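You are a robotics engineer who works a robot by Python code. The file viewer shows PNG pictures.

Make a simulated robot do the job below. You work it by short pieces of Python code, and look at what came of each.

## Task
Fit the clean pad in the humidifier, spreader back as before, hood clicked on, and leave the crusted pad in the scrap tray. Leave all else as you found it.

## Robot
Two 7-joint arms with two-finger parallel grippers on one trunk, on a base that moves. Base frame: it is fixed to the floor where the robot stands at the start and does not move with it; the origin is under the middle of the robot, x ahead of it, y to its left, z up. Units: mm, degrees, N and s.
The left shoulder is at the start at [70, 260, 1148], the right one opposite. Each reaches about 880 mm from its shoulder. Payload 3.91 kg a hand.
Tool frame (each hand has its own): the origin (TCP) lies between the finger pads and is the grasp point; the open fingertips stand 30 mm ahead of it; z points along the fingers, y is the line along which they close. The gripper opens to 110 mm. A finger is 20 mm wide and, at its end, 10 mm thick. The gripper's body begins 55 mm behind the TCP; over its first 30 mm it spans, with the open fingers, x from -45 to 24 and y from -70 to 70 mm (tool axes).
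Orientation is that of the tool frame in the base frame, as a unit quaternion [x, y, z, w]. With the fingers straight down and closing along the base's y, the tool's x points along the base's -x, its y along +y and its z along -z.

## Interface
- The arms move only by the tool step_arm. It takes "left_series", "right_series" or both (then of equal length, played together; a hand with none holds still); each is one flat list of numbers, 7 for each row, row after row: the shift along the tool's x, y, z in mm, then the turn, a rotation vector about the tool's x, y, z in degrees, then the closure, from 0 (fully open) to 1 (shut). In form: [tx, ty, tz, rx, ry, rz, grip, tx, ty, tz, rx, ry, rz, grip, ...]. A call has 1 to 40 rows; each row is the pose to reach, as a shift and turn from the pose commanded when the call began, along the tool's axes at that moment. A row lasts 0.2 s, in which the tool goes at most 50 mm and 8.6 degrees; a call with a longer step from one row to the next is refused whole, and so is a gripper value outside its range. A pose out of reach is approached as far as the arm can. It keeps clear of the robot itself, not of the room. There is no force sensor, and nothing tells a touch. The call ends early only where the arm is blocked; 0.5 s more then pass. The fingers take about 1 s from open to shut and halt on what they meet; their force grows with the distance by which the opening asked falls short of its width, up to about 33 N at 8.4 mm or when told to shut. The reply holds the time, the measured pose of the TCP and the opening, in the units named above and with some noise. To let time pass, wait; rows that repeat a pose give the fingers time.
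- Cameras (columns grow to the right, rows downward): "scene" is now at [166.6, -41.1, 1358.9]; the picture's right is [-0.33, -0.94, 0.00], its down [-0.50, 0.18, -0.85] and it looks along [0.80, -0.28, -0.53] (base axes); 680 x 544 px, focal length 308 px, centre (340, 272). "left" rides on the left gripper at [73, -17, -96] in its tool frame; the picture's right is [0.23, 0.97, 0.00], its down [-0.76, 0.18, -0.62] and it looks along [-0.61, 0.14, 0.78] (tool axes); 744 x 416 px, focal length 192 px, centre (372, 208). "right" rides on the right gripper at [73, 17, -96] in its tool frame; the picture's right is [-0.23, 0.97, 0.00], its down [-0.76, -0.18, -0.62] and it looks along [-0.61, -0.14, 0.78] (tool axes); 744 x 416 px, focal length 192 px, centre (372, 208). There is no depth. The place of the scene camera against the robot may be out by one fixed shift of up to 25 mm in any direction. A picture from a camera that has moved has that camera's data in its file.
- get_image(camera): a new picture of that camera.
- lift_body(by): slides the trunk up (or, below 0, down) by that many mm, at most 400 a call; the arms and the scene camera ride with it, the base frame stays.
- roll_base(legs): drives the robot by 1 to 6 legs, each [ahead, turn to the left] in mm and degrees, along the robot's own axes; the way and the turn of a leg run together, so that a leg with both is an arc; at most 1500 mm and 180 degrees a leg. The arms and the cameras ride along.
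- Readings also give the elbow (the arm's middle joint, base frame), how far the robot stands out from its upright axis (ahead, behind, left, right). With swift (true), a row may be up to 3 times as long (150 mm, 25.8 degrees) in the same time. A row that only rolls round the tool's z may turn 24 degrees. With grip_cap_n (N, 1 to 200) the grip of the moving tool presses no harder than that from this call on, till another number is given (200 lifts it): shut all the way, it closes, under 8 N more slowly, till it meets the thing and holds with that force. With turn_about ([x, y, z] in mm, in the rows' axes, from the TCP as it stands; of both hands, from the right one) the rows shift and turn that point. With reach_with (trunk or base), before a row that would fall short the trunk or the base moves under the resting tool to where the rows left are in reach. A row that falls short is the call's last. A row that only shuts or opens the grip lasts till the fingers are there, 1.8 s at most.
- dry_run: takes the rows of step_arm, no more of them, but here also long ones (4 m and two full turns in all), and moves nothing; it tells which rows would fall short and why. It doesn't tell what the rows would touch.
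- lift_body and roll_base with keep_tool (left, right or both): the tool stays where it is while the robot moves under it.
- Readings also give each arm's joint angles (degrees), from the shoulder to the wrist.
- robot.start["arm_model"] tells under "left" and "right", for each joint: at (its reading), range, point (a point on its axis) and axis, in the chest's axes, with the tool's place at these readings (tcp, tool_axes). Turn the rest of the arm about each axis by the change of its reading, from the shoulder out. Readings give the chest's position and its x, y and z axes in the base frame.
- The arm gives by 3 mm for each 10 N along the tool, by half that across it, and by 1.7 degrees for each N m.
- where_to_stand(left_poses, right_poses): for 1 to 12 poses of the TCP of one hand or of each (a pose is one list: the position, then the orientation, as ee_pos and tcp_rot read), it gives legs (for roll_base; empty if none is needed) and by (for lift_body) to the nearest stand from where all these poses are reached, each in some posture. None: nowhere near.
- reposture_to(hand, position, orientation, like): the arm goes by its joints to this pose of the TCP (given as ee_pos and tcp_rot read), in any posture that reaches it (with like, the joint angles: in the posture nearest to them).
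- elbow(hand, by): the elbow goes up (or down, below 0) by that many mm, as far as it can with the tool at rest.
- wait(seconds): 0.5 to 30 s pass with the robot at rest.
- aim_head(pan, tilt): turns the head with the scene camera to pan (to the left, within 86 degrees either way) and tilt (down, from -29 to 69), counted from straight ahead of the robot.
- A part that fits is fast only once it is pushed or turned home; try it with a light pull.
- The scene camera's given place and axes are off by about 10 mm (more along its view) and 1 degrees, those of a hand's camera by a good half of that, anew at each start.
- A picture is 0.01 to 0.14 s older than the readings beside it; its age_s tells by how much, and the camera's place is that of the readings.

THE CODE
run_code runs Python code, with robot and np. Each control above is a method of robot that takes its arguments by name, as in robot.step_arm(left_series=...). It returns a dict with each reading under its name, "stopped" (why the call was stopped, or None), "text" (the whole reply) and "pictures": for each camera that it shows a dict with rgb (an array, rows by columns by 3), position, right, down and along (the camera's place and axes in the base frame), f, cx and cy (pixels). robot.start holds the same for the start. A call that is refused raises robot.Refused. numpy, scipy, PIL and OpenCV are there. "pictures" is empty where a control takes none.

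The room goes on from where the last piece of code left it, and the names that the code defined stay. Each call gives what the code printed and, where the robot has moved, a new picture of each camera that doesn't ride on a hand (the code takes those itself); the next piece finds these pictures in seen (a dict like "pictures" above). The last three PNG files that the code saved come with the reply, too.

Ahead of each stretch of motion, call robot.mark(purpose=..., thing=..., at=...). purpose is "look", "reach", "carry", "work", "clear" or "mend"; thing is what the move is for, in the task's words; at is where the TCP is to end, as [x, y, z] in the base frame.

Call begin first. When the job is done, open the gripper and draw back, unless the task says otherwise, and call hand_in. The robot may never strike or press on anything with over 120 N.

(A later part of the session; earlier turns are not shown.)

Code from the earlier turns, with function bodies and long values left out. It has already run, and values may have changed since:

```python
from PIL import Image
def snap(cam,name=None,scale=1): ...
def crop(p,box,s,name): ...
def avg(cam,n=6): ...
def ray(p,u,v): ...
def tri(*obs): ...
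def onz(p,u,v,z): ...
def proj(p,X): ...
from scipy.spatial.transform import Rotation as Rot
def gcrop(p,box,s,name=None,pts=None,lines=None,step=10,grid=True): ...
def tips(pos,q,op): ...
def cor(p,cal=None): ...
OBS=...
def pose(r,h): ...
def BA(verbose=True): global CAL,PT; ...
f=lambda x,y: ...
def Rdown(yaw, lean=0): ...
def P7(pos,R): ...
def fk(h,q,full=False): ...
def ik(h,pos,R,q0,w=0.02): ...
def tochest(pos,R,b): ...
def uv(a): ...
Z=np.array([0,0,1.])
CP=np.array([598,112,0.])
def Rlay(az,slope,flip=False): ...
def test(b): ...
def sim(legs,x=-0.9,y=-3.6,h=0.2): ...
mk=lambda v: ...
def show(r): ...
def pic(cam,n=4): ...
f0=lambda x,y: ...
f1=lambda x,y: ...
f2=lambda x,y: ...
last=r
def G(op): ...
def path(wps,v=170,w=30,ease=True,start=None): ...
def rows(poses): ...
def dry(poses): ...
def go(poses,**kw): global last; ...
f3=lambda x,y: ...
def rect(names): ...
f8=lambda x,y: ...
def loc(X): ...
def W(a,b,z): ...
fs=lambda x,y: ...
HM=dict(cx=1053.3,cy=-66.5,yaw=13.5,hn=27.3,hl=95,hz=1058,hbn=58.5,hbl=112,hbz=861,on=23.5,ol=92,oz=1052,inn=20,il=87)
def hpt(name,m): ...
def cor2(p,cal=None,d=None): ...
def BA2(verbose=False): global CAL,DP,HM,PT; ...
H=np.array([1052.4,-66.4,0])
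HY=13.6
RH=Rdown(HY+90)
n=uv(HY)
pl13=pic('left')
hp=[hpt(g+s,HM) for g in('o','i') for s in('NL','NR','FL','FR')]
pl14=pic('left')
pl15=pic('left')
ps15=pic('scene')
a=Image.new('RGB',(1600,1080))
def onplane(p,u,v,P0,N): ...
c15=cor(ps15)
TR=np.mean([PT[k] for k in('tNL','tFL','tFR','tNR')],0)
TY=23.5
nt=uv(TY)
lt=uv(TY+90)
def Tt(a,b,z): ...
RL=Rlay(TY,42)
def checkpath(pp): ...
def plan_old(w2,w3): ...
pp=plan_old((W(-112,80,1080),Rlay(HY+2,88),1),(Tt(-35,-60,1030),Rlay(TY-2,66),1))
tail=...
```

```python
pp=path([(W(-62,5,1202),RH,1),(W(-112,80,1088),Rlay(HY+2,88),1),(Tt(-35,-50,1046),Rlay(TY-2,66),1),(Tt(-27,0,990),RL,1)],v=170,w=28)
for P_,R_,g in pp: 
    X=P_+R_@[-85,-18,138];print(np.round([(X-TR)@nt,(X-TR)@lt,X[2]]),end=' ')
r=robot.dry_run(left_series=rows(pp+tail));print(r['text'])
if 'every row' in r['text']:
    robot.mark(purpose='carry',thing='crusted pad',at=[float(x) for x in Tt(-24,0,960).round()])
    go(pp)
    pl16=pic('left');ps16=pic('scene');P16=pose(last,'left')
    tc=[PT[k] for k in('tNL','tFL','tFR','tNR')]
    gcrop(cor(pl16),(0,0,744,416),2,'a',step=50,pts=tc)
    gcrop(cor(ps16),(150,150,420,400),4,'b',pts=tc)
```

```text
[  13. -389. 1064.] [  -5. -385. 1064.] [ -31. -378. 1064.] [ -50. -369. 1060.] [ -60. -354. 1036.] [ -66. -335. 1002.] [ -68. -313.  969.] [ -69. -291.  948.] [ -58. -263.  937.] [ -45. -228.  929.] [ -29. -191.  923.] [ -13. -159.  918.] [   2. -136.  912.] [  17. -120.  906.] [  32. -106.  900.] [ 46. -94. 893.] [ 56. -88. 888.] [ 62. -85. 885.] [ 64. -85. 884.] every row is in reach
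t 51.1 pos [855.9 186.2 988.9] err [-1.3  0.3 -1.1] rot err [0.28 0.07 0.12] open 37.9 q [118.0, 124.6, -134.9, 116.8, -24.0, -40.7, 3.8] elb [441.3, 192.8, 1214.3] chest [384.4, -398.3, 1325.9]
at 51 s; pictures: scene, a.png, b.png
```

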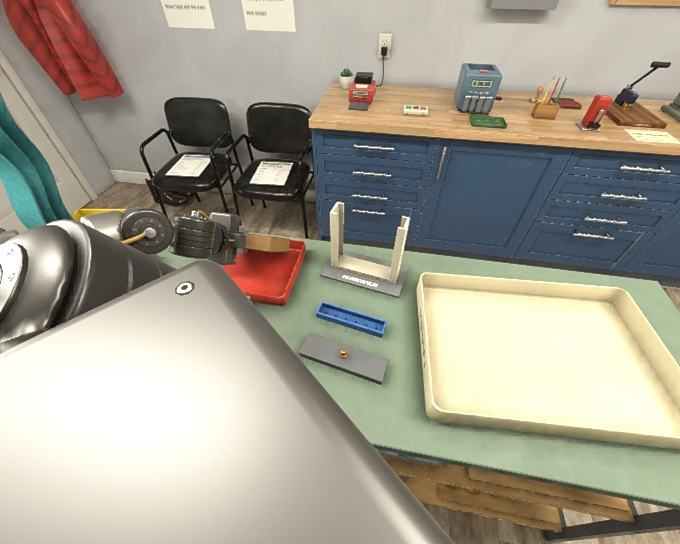

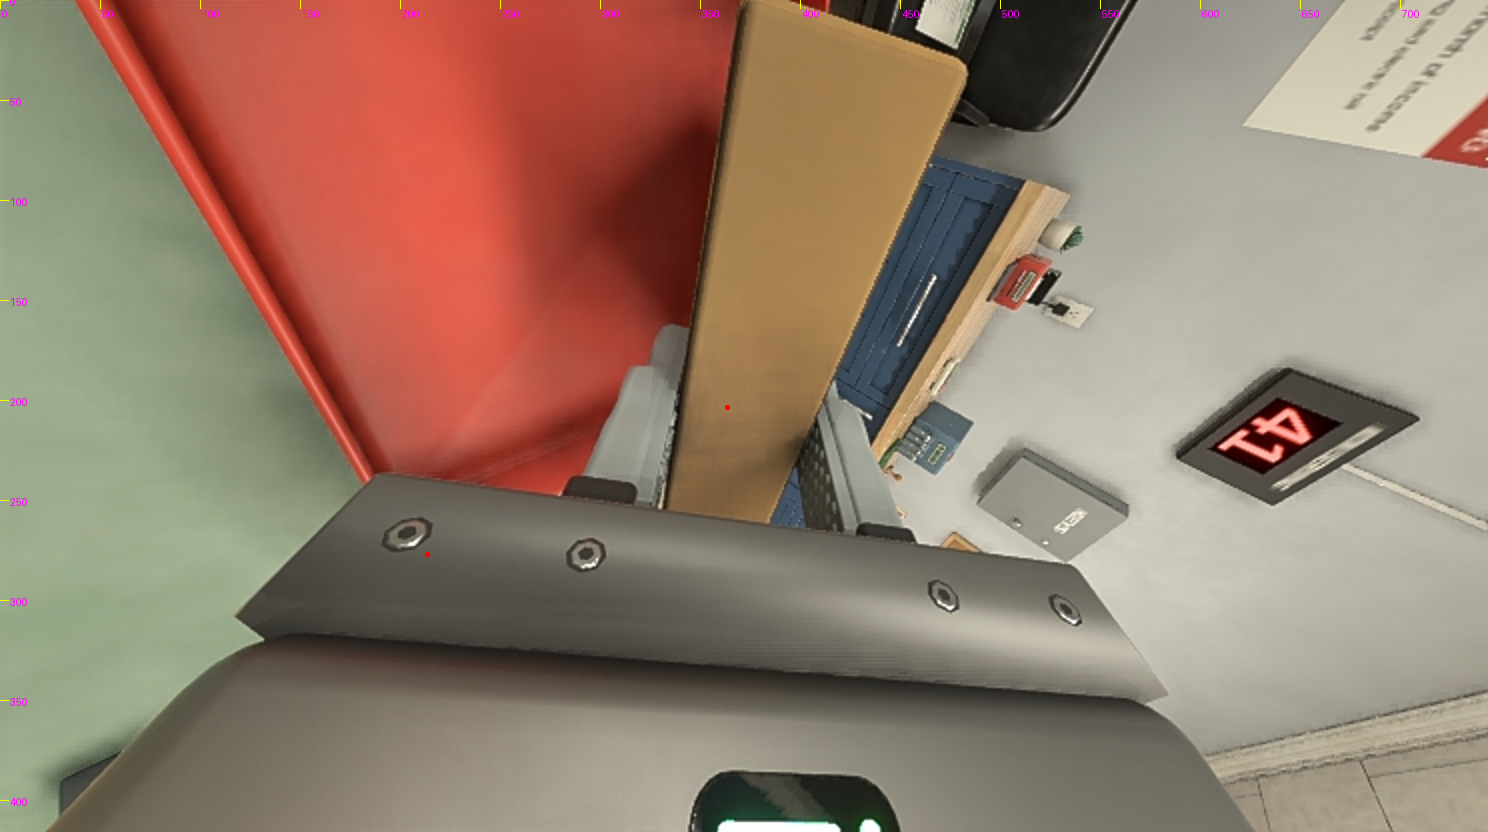

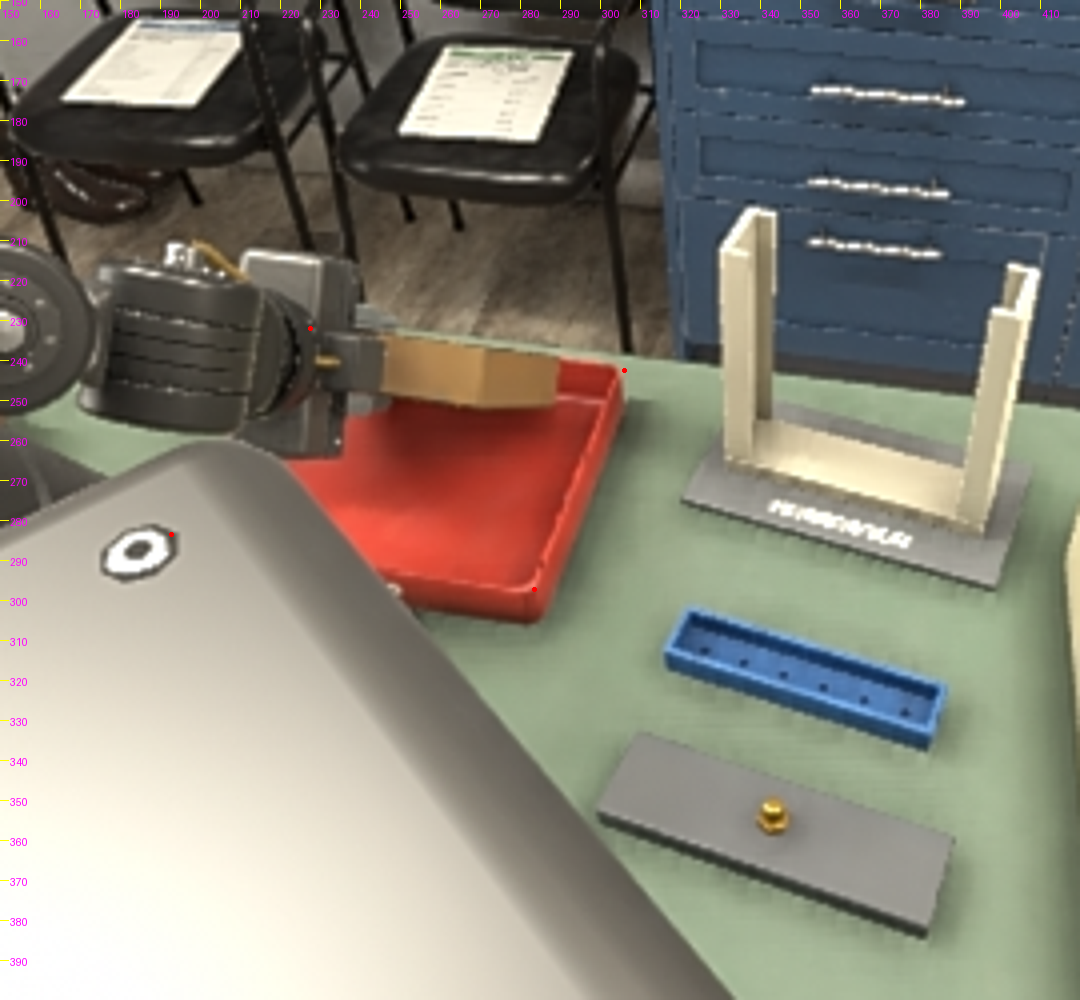

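```python
tl=lambda X:np.round([(X-TR)@nt,(X-TR)@lt,X[2]],1)
for z in (884,888):
    print([tl(onz(cor(pl16),u,v,z)) for u,v in [(43,0),(184,238)]],[tl(onz(cor(ps16),u,v,z)) for u,v in [(283,297.5),(255,294.5),(305,241.5),(290,240)]])
print([tl(onz(cor(ps16),u,v,z)) for u,v,z in [(300,250,853),(284,306,850)]])
p1=path([(Tt(-22,0,960),RL,1)],v=45)
p2=[(Tt(-22,0,960),RL,g) for g in (0.55,0.4,0.25,0.1,0.0)]
p3=path([(Tt(-64,0,958),RL,0),(Tt(-88,0,985),Rlay(TY,46),0)],v=70,start=p2[-1])
checkpath(p3)
print(robot.dry_run(left_series=rows(p1+p2+p3))['text'])
```

```text
[array([-112.1,   60.7,  884. ]), array([-110.4,  -68.1,  884. ])] [array([-103.2, -120. ,  884. ]), array([-107.1,  -47.5,  884. ]), array([ 113.2, -117.8,  884. ]), array([111.4, -71.9, 884. ])]
[array([-112.,   61.,  888.]), array([-110.4,  -64.6,  888. ])] [array([-106.2, -121.6,  888. ]), array([-110.1,  -49.4,  888. ]), array([ 108.8, -119.4,  888. ]), array([107.1, -73.7, 888. ])]
[array([ 106.4, -101.3,  853. ]), array([-104.4, -118.3,  850. ])]
[-24.   0. 960.] [ 124.  126. -142.  113.  -19.  -40.   -2.] 0.0 elb [-405.  162. 1192.] w5 [-211.   49. 1125.] w6 [-166.    0. 1087.] padBR [  1. 228. 879.]
[-32.  -0. 959.] [ 124.  128. -142.  114.  -19.  -40.   -3.] 0.0 elb [-415.  162. 1187.] w5 [-219.   50. 1124.] w6 [-173.    0. 1086.] padBR [ -6. 226. 879.]
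[-43.  -0. 958.] [ 123.  130. -141.  115.  -19.  -41.   -5.] 0.0 elb [-427.  162. 1183.] w5 [-231.   50. 1122.] w6 [-184.    0. 1085.] padBR [-17. 224. 878.]
[-56.  -0. 958.] [ 122.  132. -141.  117.  -19.  -41.   -6.] 0.0 elb [-441.  163. 1180.] w5 [-244.   51. 1120.] w6 [-197.    0. 1085.] padBR [-30. 222. 878.]
[-67.  -0. 958.] [ 121.  133. -140.  119.  -19.  -41.   -6.] 0.0 elb [-450.  164. 1182.] w5 [-254.   51. 1122.] w6 [-207.    0. 1087.] padBR [-41. 220. 877.]
[-77.  -0. 966.] [ 118.  132. -138.  121.  -22.  -42.   -2.] 0.0 elb [-449.  170. 1196.] w5 [-256.   52. 1136.] w6 [-214.    0. 1097.] padBR [-53. 218. 882.]
[-83.  -0. 976.] [ 114.  130. -134.  123.  -25.  -42.    3.] 0.0 elb [-446.  175. 1213.] w5 [-256.   52. 1153.] w6 [-218.    0. 1110.] padBR [-61. 217. 889.]
[-87.   0. 983.] [ 112.  129. -132.  124.  -26.  -42.    6.] 0.0 elb [-442.  179. 1226.] w5 [-256.   52. 1164.] w6 [-219.    0. 1119.] padBR [-66. 216. 895.]
[-88.   0. 985.] [ 110.  129. -132.  125.  -27.  -42.    7.] 0.0 elb [-440.  180. 1232.] w5 [-255.   52. 1168.] w6 [-220.    0. 1122.] padBR [-67. 216. 897.]
every row is in reach
at 51 s; pictures: scene
```

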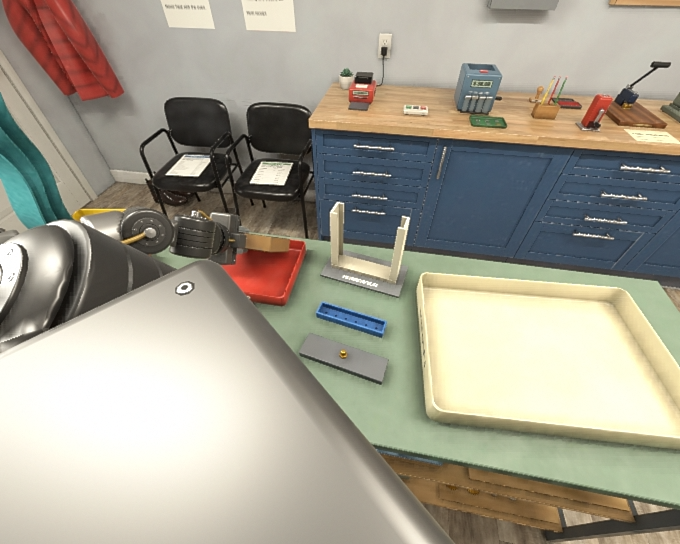

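```python
go(p1)
robot.mark(purpose='clear',thing='crusted pad',at=[float(x) for x in Tt(-90,0,990).round()])
p2=[(Tt(-22,0,960),RL,g) for g in (0.6,0.48,0.36,0.24,0.12,0.0)]
p3=path([(Tt(-68,0,954),RL,0),(Tt(-90,0,990),Rlay(TY,47),0)],v=65,start=p2[-1])
go(p2+p3)
pl17=pic('left');ps17=pic('scene')
gcrop(cor(pl17),(0,0,744,416),2,'a',step=50,pts=tc)
gcrop(cor(ps17),(150,150,420,400),4,'b',pts=tc)
```

```text
t 52.6 pos [861.6 187.6 958.7] err [-0.2 -0.3 -1.3] rot err [0.13 0.04 0.05] open 37.9 q [123.5, 125.4, -143.3, 112.3, -17.7, -39.6, -2.3] elb [446.7, 185.4, 1196.3] chest [385.0, -399.1, 1330.8]
t 57.8 pos [801.1 159.2 989.6] err [ 1.6 -1.5 -0.4] rot err [ 0.34 -0.24  0.03] open 110.0 q [108.0, 127.4, -130.1, 125.7, -27.7, -42.5, 10.1] elb [412.9, 190.7, 1243.6] chest [384.7, -398.0, 1327.5]
at 58 s; pictures: scene, a.png, b.png
```

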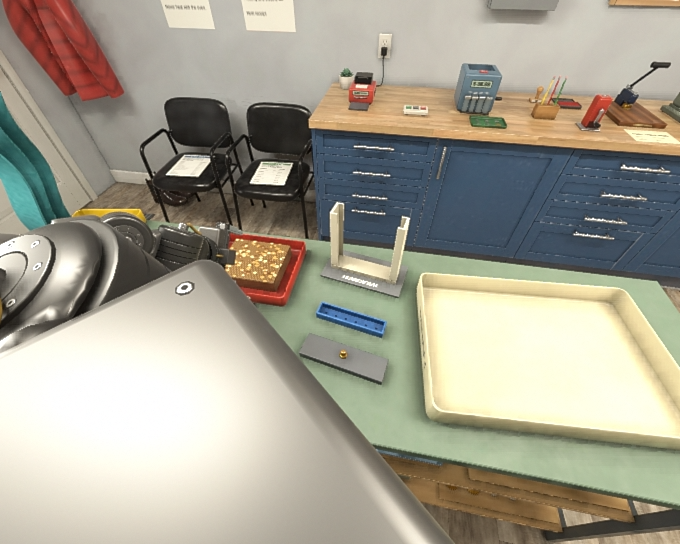

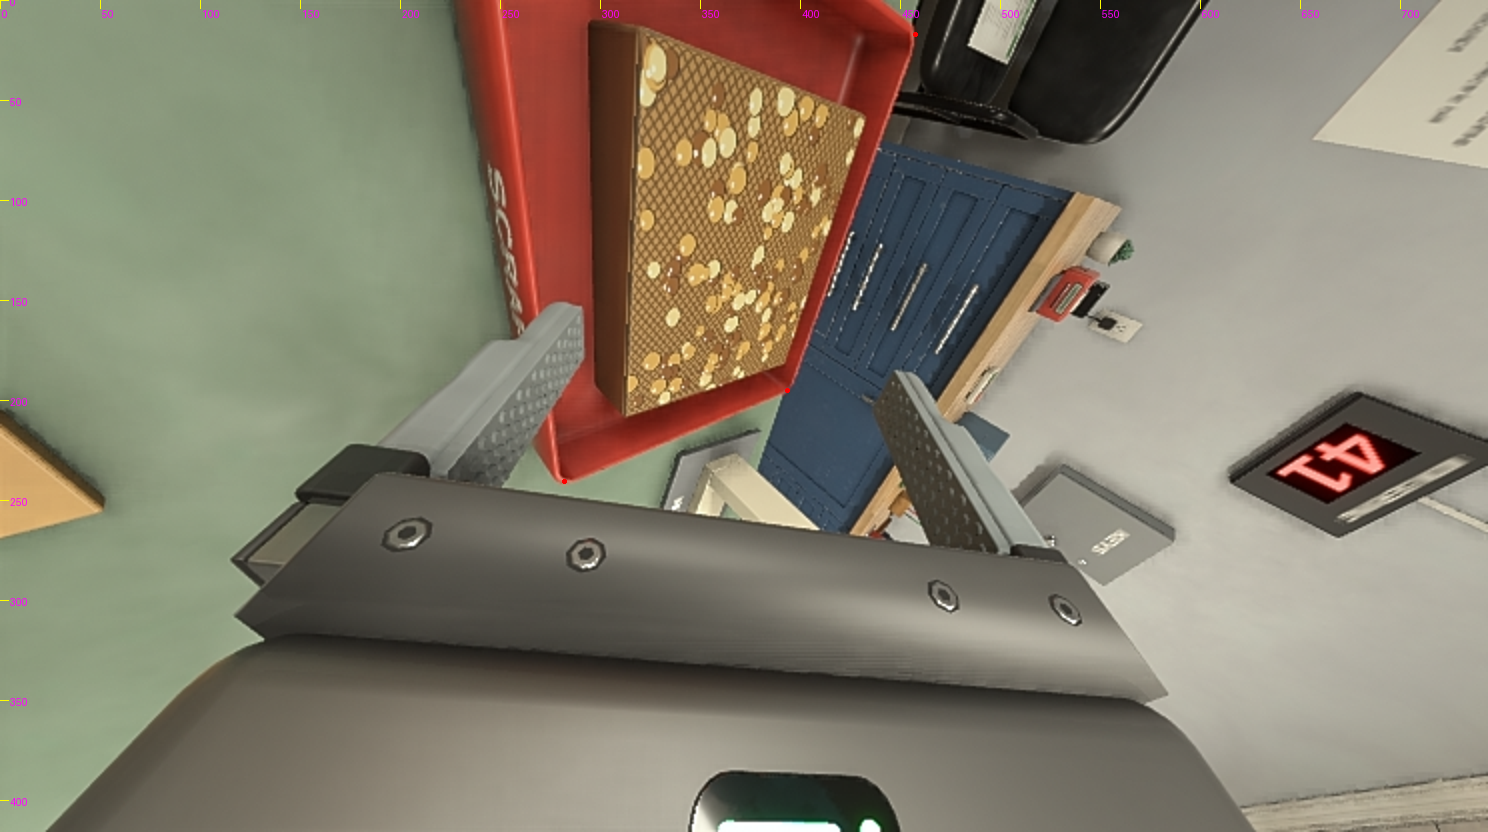

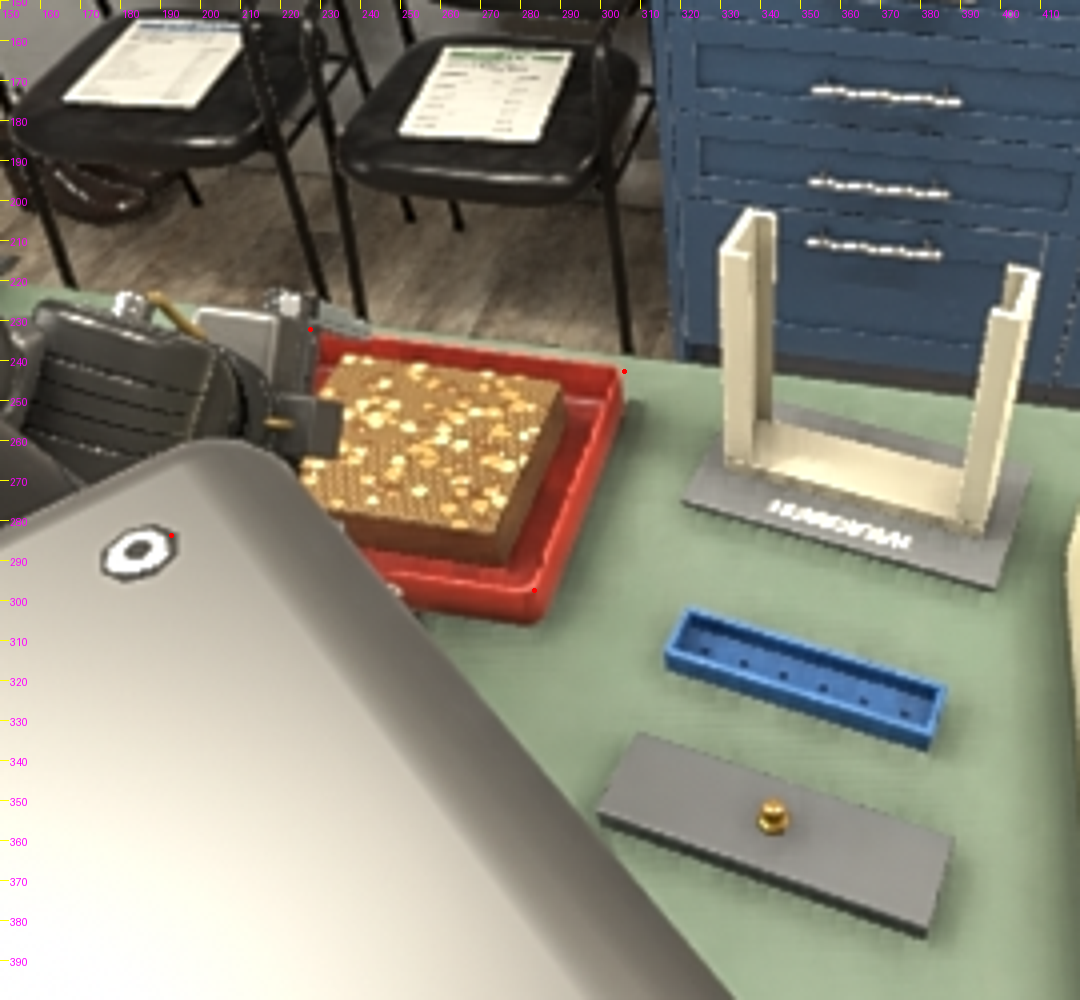

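```python
CP=np.mean([PT[k] for k in('pNL','pFL','pFR','pNR')],0);print(CP);CP[2]=0;CY=22.5;RC=Rdown(CY+90);lp=uv(CY+90);np_=uv(CY)
OFF=25
pp=path([(Tt(-150,15,1050),Rlay(TY,64),G(85)),(CP+OFF*lp+20*np_+1076*Z,Rlay(CY,86),G(64)),(CP+OFF*lp+1070*Z,RC,G(62))],v=160,w=28)
checkpath(pp)
tail=[(CP+OFF*lp+996*Z,RC,0),(CP+OFF*lp+1045*Z,RC,0),(W(-250,130,1070),RH,0),(W(-112,70,1090),RH,0),(W(-62,OFF,1200),RH,0),(W(0,OFF,1200),RH,0),(W(0,OFF,1012),RH,0)]
print(robot.dry_run(left_series=rows(pp+tail))['text'])
```

```text
[ 597.17763976  110.59356986 1006.45733017]
[-93.   0. 994.] [ 105.  126. -127.  126.  -30.  -41.   14.] 0.0 elb [-429.  184. 1256.] w5 [-250.   50. 1187.] w6 [-220.    1. 1135.] padBR [-75. 215. 902.]
[-101.    2. 1007.] [ 100.  124. -121.  128.  -36.  -40.   21.] 0.0 elb [-421.  187. 1279.] w5 [-245.   48. 1211.] w6 [-221.    2. 1154.] padBR [-88. 214. 910.]
[-117.    6. 1025.] [  92.  123. -111.  131.  -46.  -35.   32.] 0.0 elb [-415.  189. 1308.] w5 [-241.   44. 1247.] w6 [-225.    6. 1182.] padBR [-112.  214.  920.]
[-138.   11. 1043.] [  85.  123. -101.  133.  -55.  -28.   40.] 0.0 elb [-414.  189. 1335.] w5 [-242.   40. 1281.] w6 [-230.   11. 1209.] padBR [-144.  214.  930.]
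[-161.   19. 1054.] [ 80. 125. -95. 135. -60. -22.  43.] 0.0 elb [-420.  189. 1358.] w5 [-248.   40. 1302.] w6 [-237.   19. 1228.] padBR [-180.  215.  933.]
[-190.   29. 1063.] [ 75. 127. -90. 136. -62. -16.  44.] 0.0 elb [-434.  188. 1380.] w5 [-260.   44. 1319.] w6 [-250.   30. 1243.] padBR [-221.  218.  936.]
[-221.   41. 1070.] [ 70. 131. -88. 137. -63. -10.  44.] 0.0 elb [-451.  186. 1403.] w5 [-273.   51. 1332.] w6 [-265.   42. 1255.] padBR [-266.  223.  938.]
[-253.   53. 1075.] [ 66. 134. -87. 138. -62.  -5.  42.] 0.0 elb [-465.  181. 1425.] w5 [-286.   58. 1340.] w6 [-279.   53. 1263.] padBR [-311.  226.  939.]
[-276.   60. 1076.] [ 63. 135. -87. 138. -62.  -2.  41.] 0.0 elb [-471.  177. 1441.] w5 [-292.   62. 1343.] w6 [-289.   60. 1266.] padBR [-346.  227.  937.]
[-290.   60. 1072.] [ 60. 135. -88. 138. -61.  -1.  41.] 0.0 elb [-467.  174. 1450.] w5 [-294.   61. 1339.] w6 [-294.   60. 1262.] padBR [-367.  224.  932.]
[-295.   60. 1070.] [ 59. 135. -89. 138. -60.  -1.  41.] 0.0 elb [-463.  172. 1456.] w5 [-294.   61. 1338.] w6 [-295.   60. 1260.] padBR [-374.  223.  930.]
every row is in reach
at 58 s; pictures: scene
```

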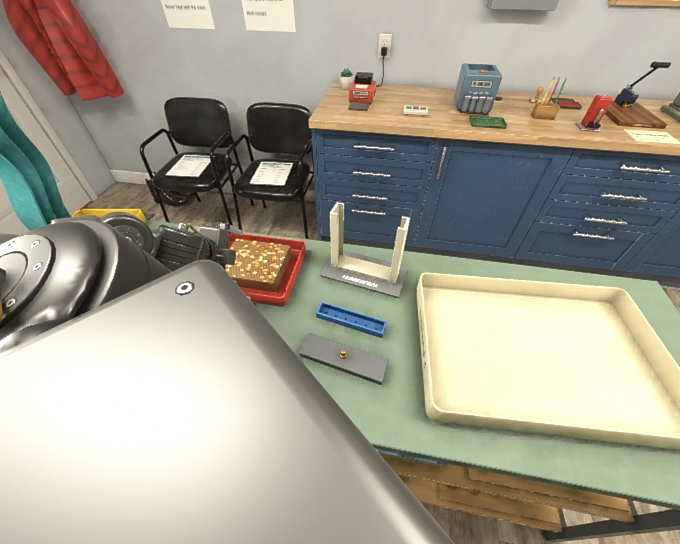

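```python
robot.mark(purpose='reach',thing='clean pad',at=[float(x) for x in (CP+OFF*lp+996*Z).round()])
go(pp)
pl18=pic('left');P18=pose(last,'left')
pc_=[PT[k] for k in('pNL','pFL','pFR','pNR','sNL','sFL','sFR','sNR')]
gcrop(cor(pl18),(270,0,520,270),5,'a',step=20,pts=pc_)
```

```text
t 60.7 pos [ 585.3  132.4 1067.7] err [-2.3 -1.3 -2.3] rot err [ 0.22 -0.29  0.09] open 61.8 q [65.3, 135.3, -89.4, 138.9, -65.5, -1.4, 40.8] elb [375.8, 170.6, 1432.7] chest [385.3, -398.5, 1329.0]
at 61 s; pictures: scene, a.png
```

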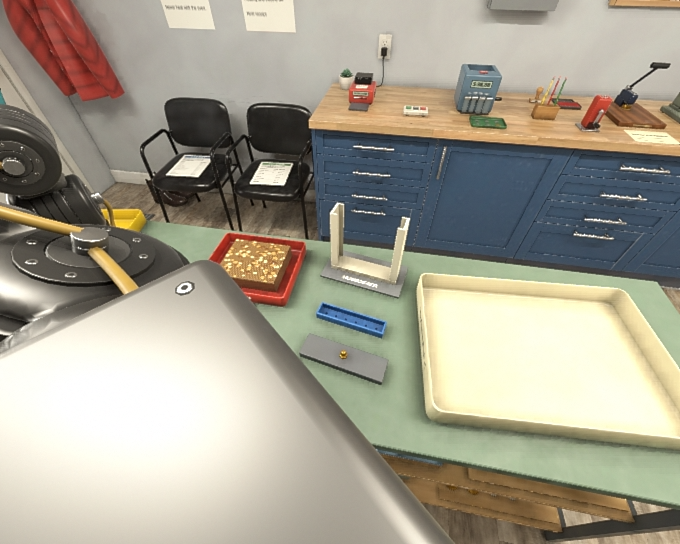

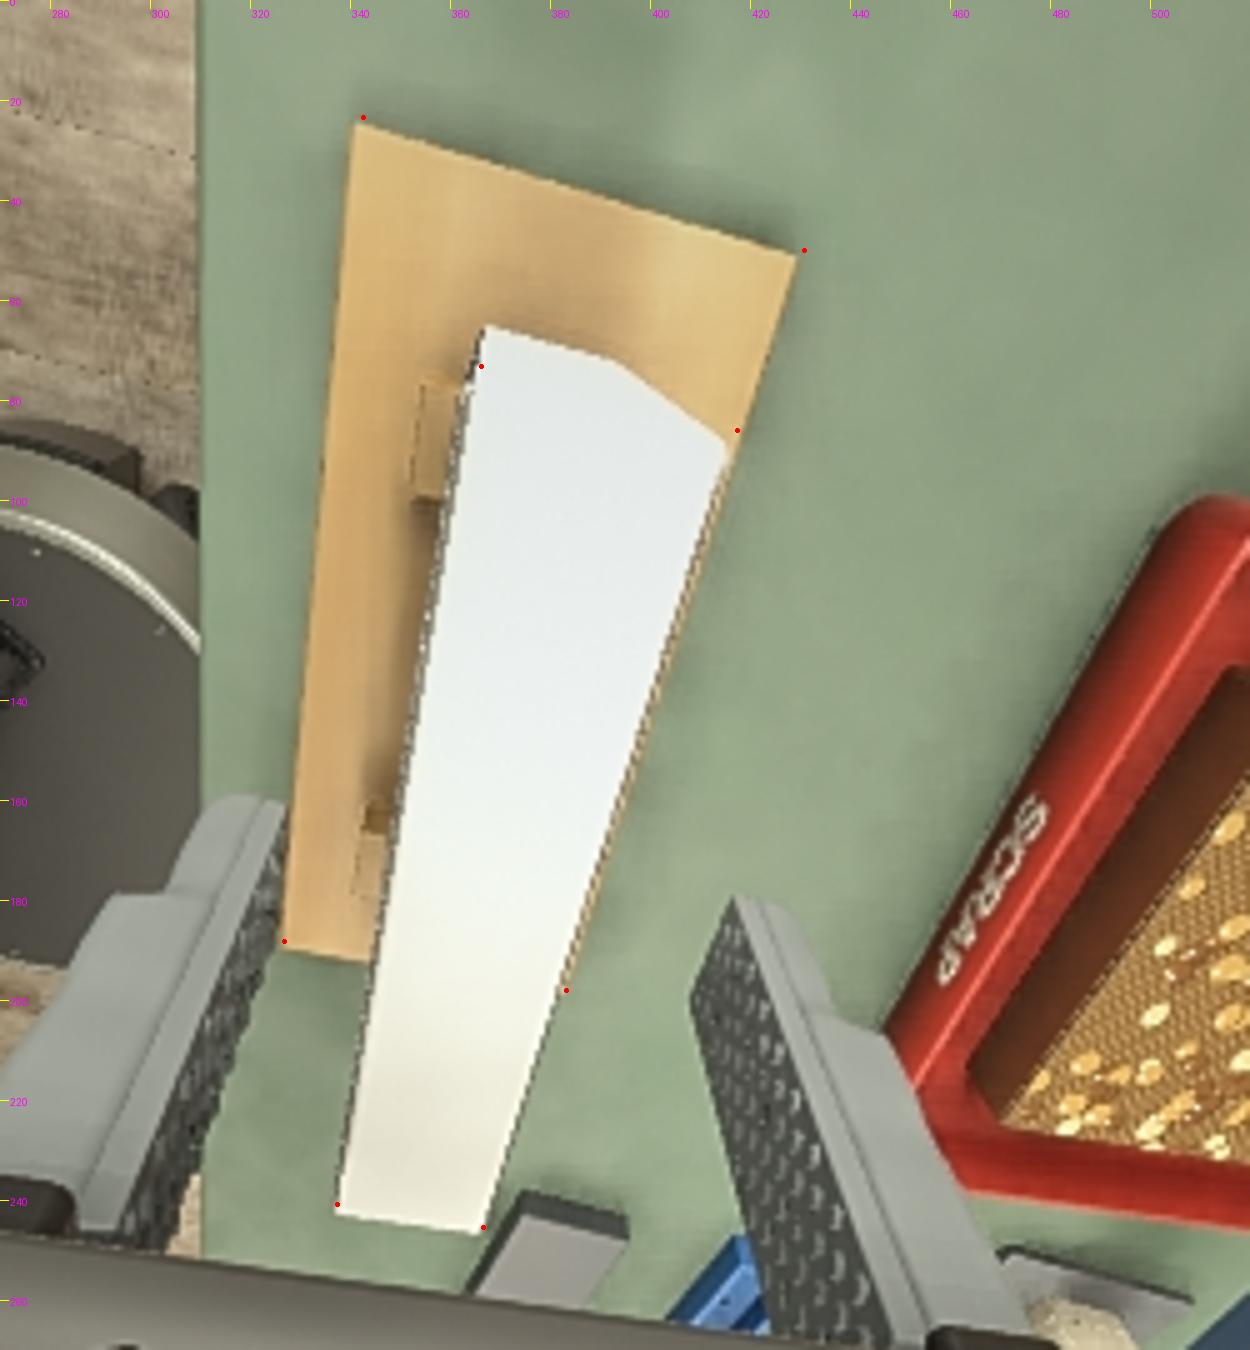

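```python
f18=lambda x,y:(pl18,270+x/5,y/5)
OBS['pFL']+=[f18(729,445)];OBS['pNR']+=[f18(333,1214)];OBS['pFR']+=[f18(485,1235)];OBS['pbNL']+=[f18(483,325)]
OBS['sNL']+=[f18(355,123)];OBS['sFL']+=[f18(798,256)];OBS['sNR']+=[f18(280,948)]
f13=lambda x,y:(pl13,290+x/6,y/6)
for k,(x,y) in dict(oNL=(453,55),oFL=(885,195),oNR=(267,1343),oFR=(499,1379),iNL=(476,145),iFL=(830,257),iNR=(289,1324),iFR=(488,1356),hbNL=(331,41),hbNR=(237,975),hbFR=(580,1044)).items(): OBS[k].append(f13(x,y))
BA2()
c18=cor2(pl18)
pl_=lambda X:np.round([(X-CP)@np_,(X-CP)@lp,X[2]],1)
for k in('pNL','pFL','pFR','pNR','pbNL','pbNR'): print(k,pl_(PT[k]))
for cc in (c18,cor(pl18)):
    print([pl_(onz(cc,*f18(x,y)[1:],z)) for x,y,z in [(729,445,1006.5),(333,1214,1006.5),(485,1235,1006.5),(483,325,857),(618,361,857)]])
```

```text
{'scene': array([ -2.95,   0.68,  14.24,  -0.74,   0.58,   0.68,  -8.38,  -7.43, -10.55]), 'left': array([ 1.31, -1.7 ,  3.05, -0.17, -0.2 ,  0.47,  0.  ,  0.  ,  0.  ]), 'right': array([-4.07, -3.74, -0.02,  0.25, -0.01, -0.28,  0.  ,  0.  ,  0.  ])} [-0.52  0.98 -1.11 -0.52] 81.97098271914305
{'cx': 1052.28, 'cy': -66.43, 'yaw': 13.6, 'hn': 27.29, 'hl': 95.25, 'hz': 1057.17, 'hbn': 58.95, 'hbl': 111.21, 'hbz': 860.34, 'on': 23.69, 'ol': 92.11, 'oz': 1049.28, 'inn': 20.02, 'il': 86.1}
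['ps0'] [-0.17 -0.26  0.29 -0.1  -0.05  0.01]
['pl0'] [-0.27 -0.12  0.31  0.05  0.02 -0.06]
['pl18'] [-0.23  0.74 -0.74  0.04 -0.04 -0.06]
['p'] [ 0.76  1.04  0.38  0.01 -0.01  0.03]
['ps1'] [ 0.15  0.17 -0.36 -0.02  0.01 -0.09]
['pl1'] [-0.04  0.04 -0.1   0.03  0.04  0.03]
['pl2'] [-1.05  0.4   0.16 -0.08  0.03  0.07]
['pl8'] [ 0.63 -1.82  0.84 -0.03 -0.01 -0.04]
['pl13'] [ 0.02 -0.16  0.14 -0.02  0.03  0.  ]
['pl5'] [-0.22 -0.18 -0.82 -0.    0.07 -0.03]
['pr1'] [ 0.45  0.07 -0.06 -0.   -0.01  0.06]
['ps8'] [-0.07 -0.41 -0.18 -0.05  0.04 -0.06]
pNL [ -18.5   84.  1007.2]
pFL [  17.2   84.5 1007.7]
pFR [  17.7  -84.8 1007.9]
pNR [ -18.8  -85.1 1007.3]
pbNL [-19.1  84.7 861.7]
pbNR [-18.  -84.8 860.2]
[array([  17.5,   84.3, 1006.5]), array([ -18.7,  -86.3, 1006.5]), array([  18.7,  -86.2, 1006.5]), array([-19.3,  84.6, 857. ]), array([ 16.4,  85. , 857. ])]
[array([  17.5,   83.5, 1006.5]), array([ -18.8,  -88.1, 1006.5]), array([  18.8,  -87.9, 1006.5]), array([-19.6,  83.8, 857. ]), array([ 16.1,  84.1, 857. ])]
at 61 s; pictures: none, as the robot has not moved
```

```python
g0=CP+OFF*lp+0.7*np_
go(path([(g0+998*Z,RC,G(56))],v=100)+[(g0+998*Z,RC,1.0)],grip_cap_n=22)
pl19=pic('left');P19=pose(last,'left')
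print(pl_(P19[0]))
gcrop(cor(pl19),(300,0,520,270),5,'a',step=20,pts=pc_)
robot.mark(purpose='carry',thing='clean pad',at=[float(x) for x in W(0,OFF,1012).round()])
pp=path([(g0+1040*Z,RC,1),(W(-330,200,1068),Rdown(110),1),(W(-135,75,1100),RH,1),(W(-66,OFF+3,1206),RH,1),(W(0,OFF,1210),RH,1),(W(0,OFF,1198),RH,1)],v=160,w=28)
for P_,R_,g in pp: print(loc(P_),end=' ')
print(len(pp),robot.dry_run(left_series=rows(pp+[(W(0,OFF,1012),RH,1)]))['text'])
```

```text
t 63.6 pos [586.9 130.9 997.2] err [-1.4 -3.1 -0.8] rot err [ 0.1  -0.06 -0.01] open 37.6 q [73.1, 129.3, -107.8, 133.5, -59.6, -12.6, 36.4] elb [394.8, 188.0, 1383.4] chest [384.1, -397.7, 1329.5]
[ -1.7  22.7 997.2]
[-404.   303.9 1004.1] [-404.   303.9 1022.2] [-403.9  303.7 1041.3] [-395.9  290.2 1051.1] [-378.1  261.8 1057.7] [-355.2  229.  1062.7] [-332.   201.8 1067.5] [-308.9  182.6 1072.3] [-282.9  164.  1076. ] [-254.9  146.  1079.1] [-226.2  128.8 1082.2] [-197.9  112.5 1085.7] [-171.3   97.2 1090. ] [-147.5   83.  1095.7] [-127.9   69.9 1104.9] [-112.7   57.  1129.8] [ -99.3   44.9 1163. ] [ -84.4   34.8 1192.5] [ -64.7   27.7 1206.2] [ -27.3   25.  1208.8] [  -2.1   25.  1209.9] [  -0.    25.  1204.5] [  -0.   25. 1198.] 23 every row is in reach
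at 64 s; pictures: scene, a.png
```

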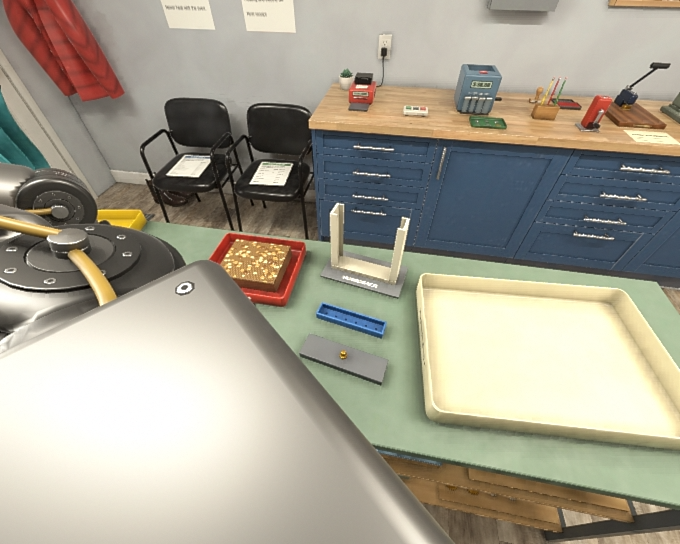

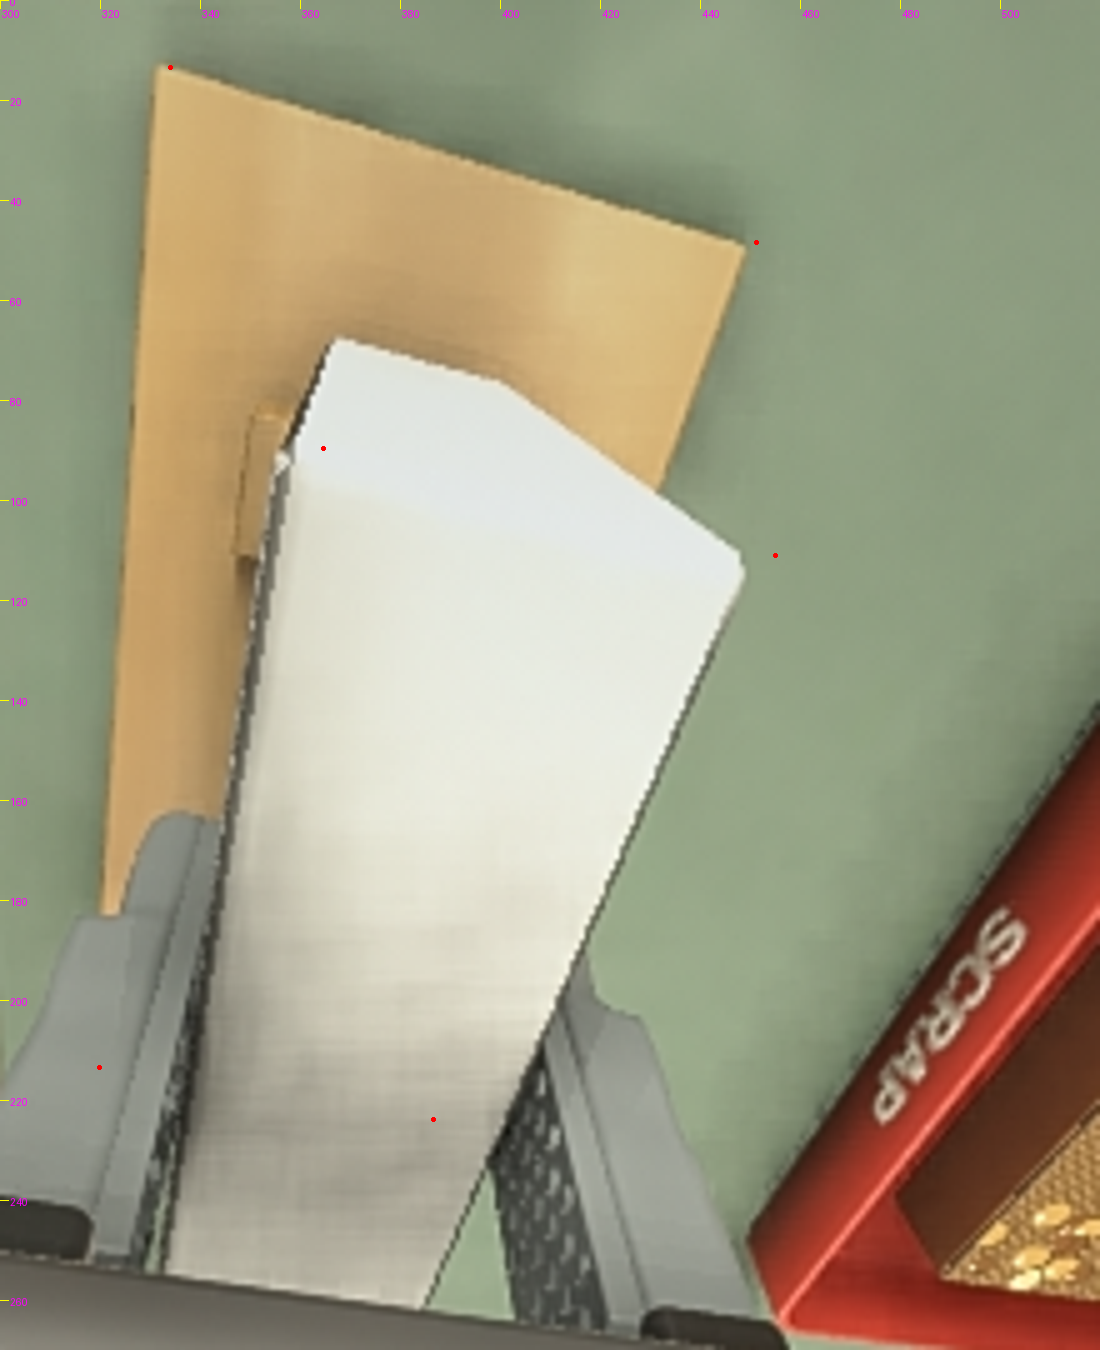

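```python
OFF2=23.3
pp=path([(g0+1040*Z,RC,1),(W(-330,200,1068),Rdown(110),1),(W(-135,75,1100),RH,1),(W(-66,OFF2+3,1206),RH,1),(W(0,OFF2,1210),RH,1)],v=160,w=28)
pp+=path([(W(0,OFF2,1197),RH,1)],v=40,start=pp[-1])
go(pp)
pl20=pic('left');ps20=pic('scene');P20=pose(last,'left');print(loc(P20[0]))
hp=[hpt(g+s,HM) for g in('o','i') for s in('NL','NR','FL','FR')]
gcrop(cor(pl20),(320,30,470,130),10,'a',pts=hp)
gcrop(cor(pl20),(300,0,520,270),4,'c',step=20,pts=hp)
gcrop(cor(ps20),(315,120,435,250),9,'b',pts=hp)
```

```text
t 66.9 pos [ 672.9   59.6 1064.2] err [-374.   103.4 -132.8] rot err [-0.14 -0.18  6.92] open 37.6 q [-20.1, 136.8, -63.2, 143.9, 1.2, -10.7, 54.3] elb [686.6, 78.8, 1562.1] chest [385.3, -398.0, 1328.2]
[-339.2  211.7 1064.2]
at 67 s; pictures: scene, a.png, c.png, b.png
```

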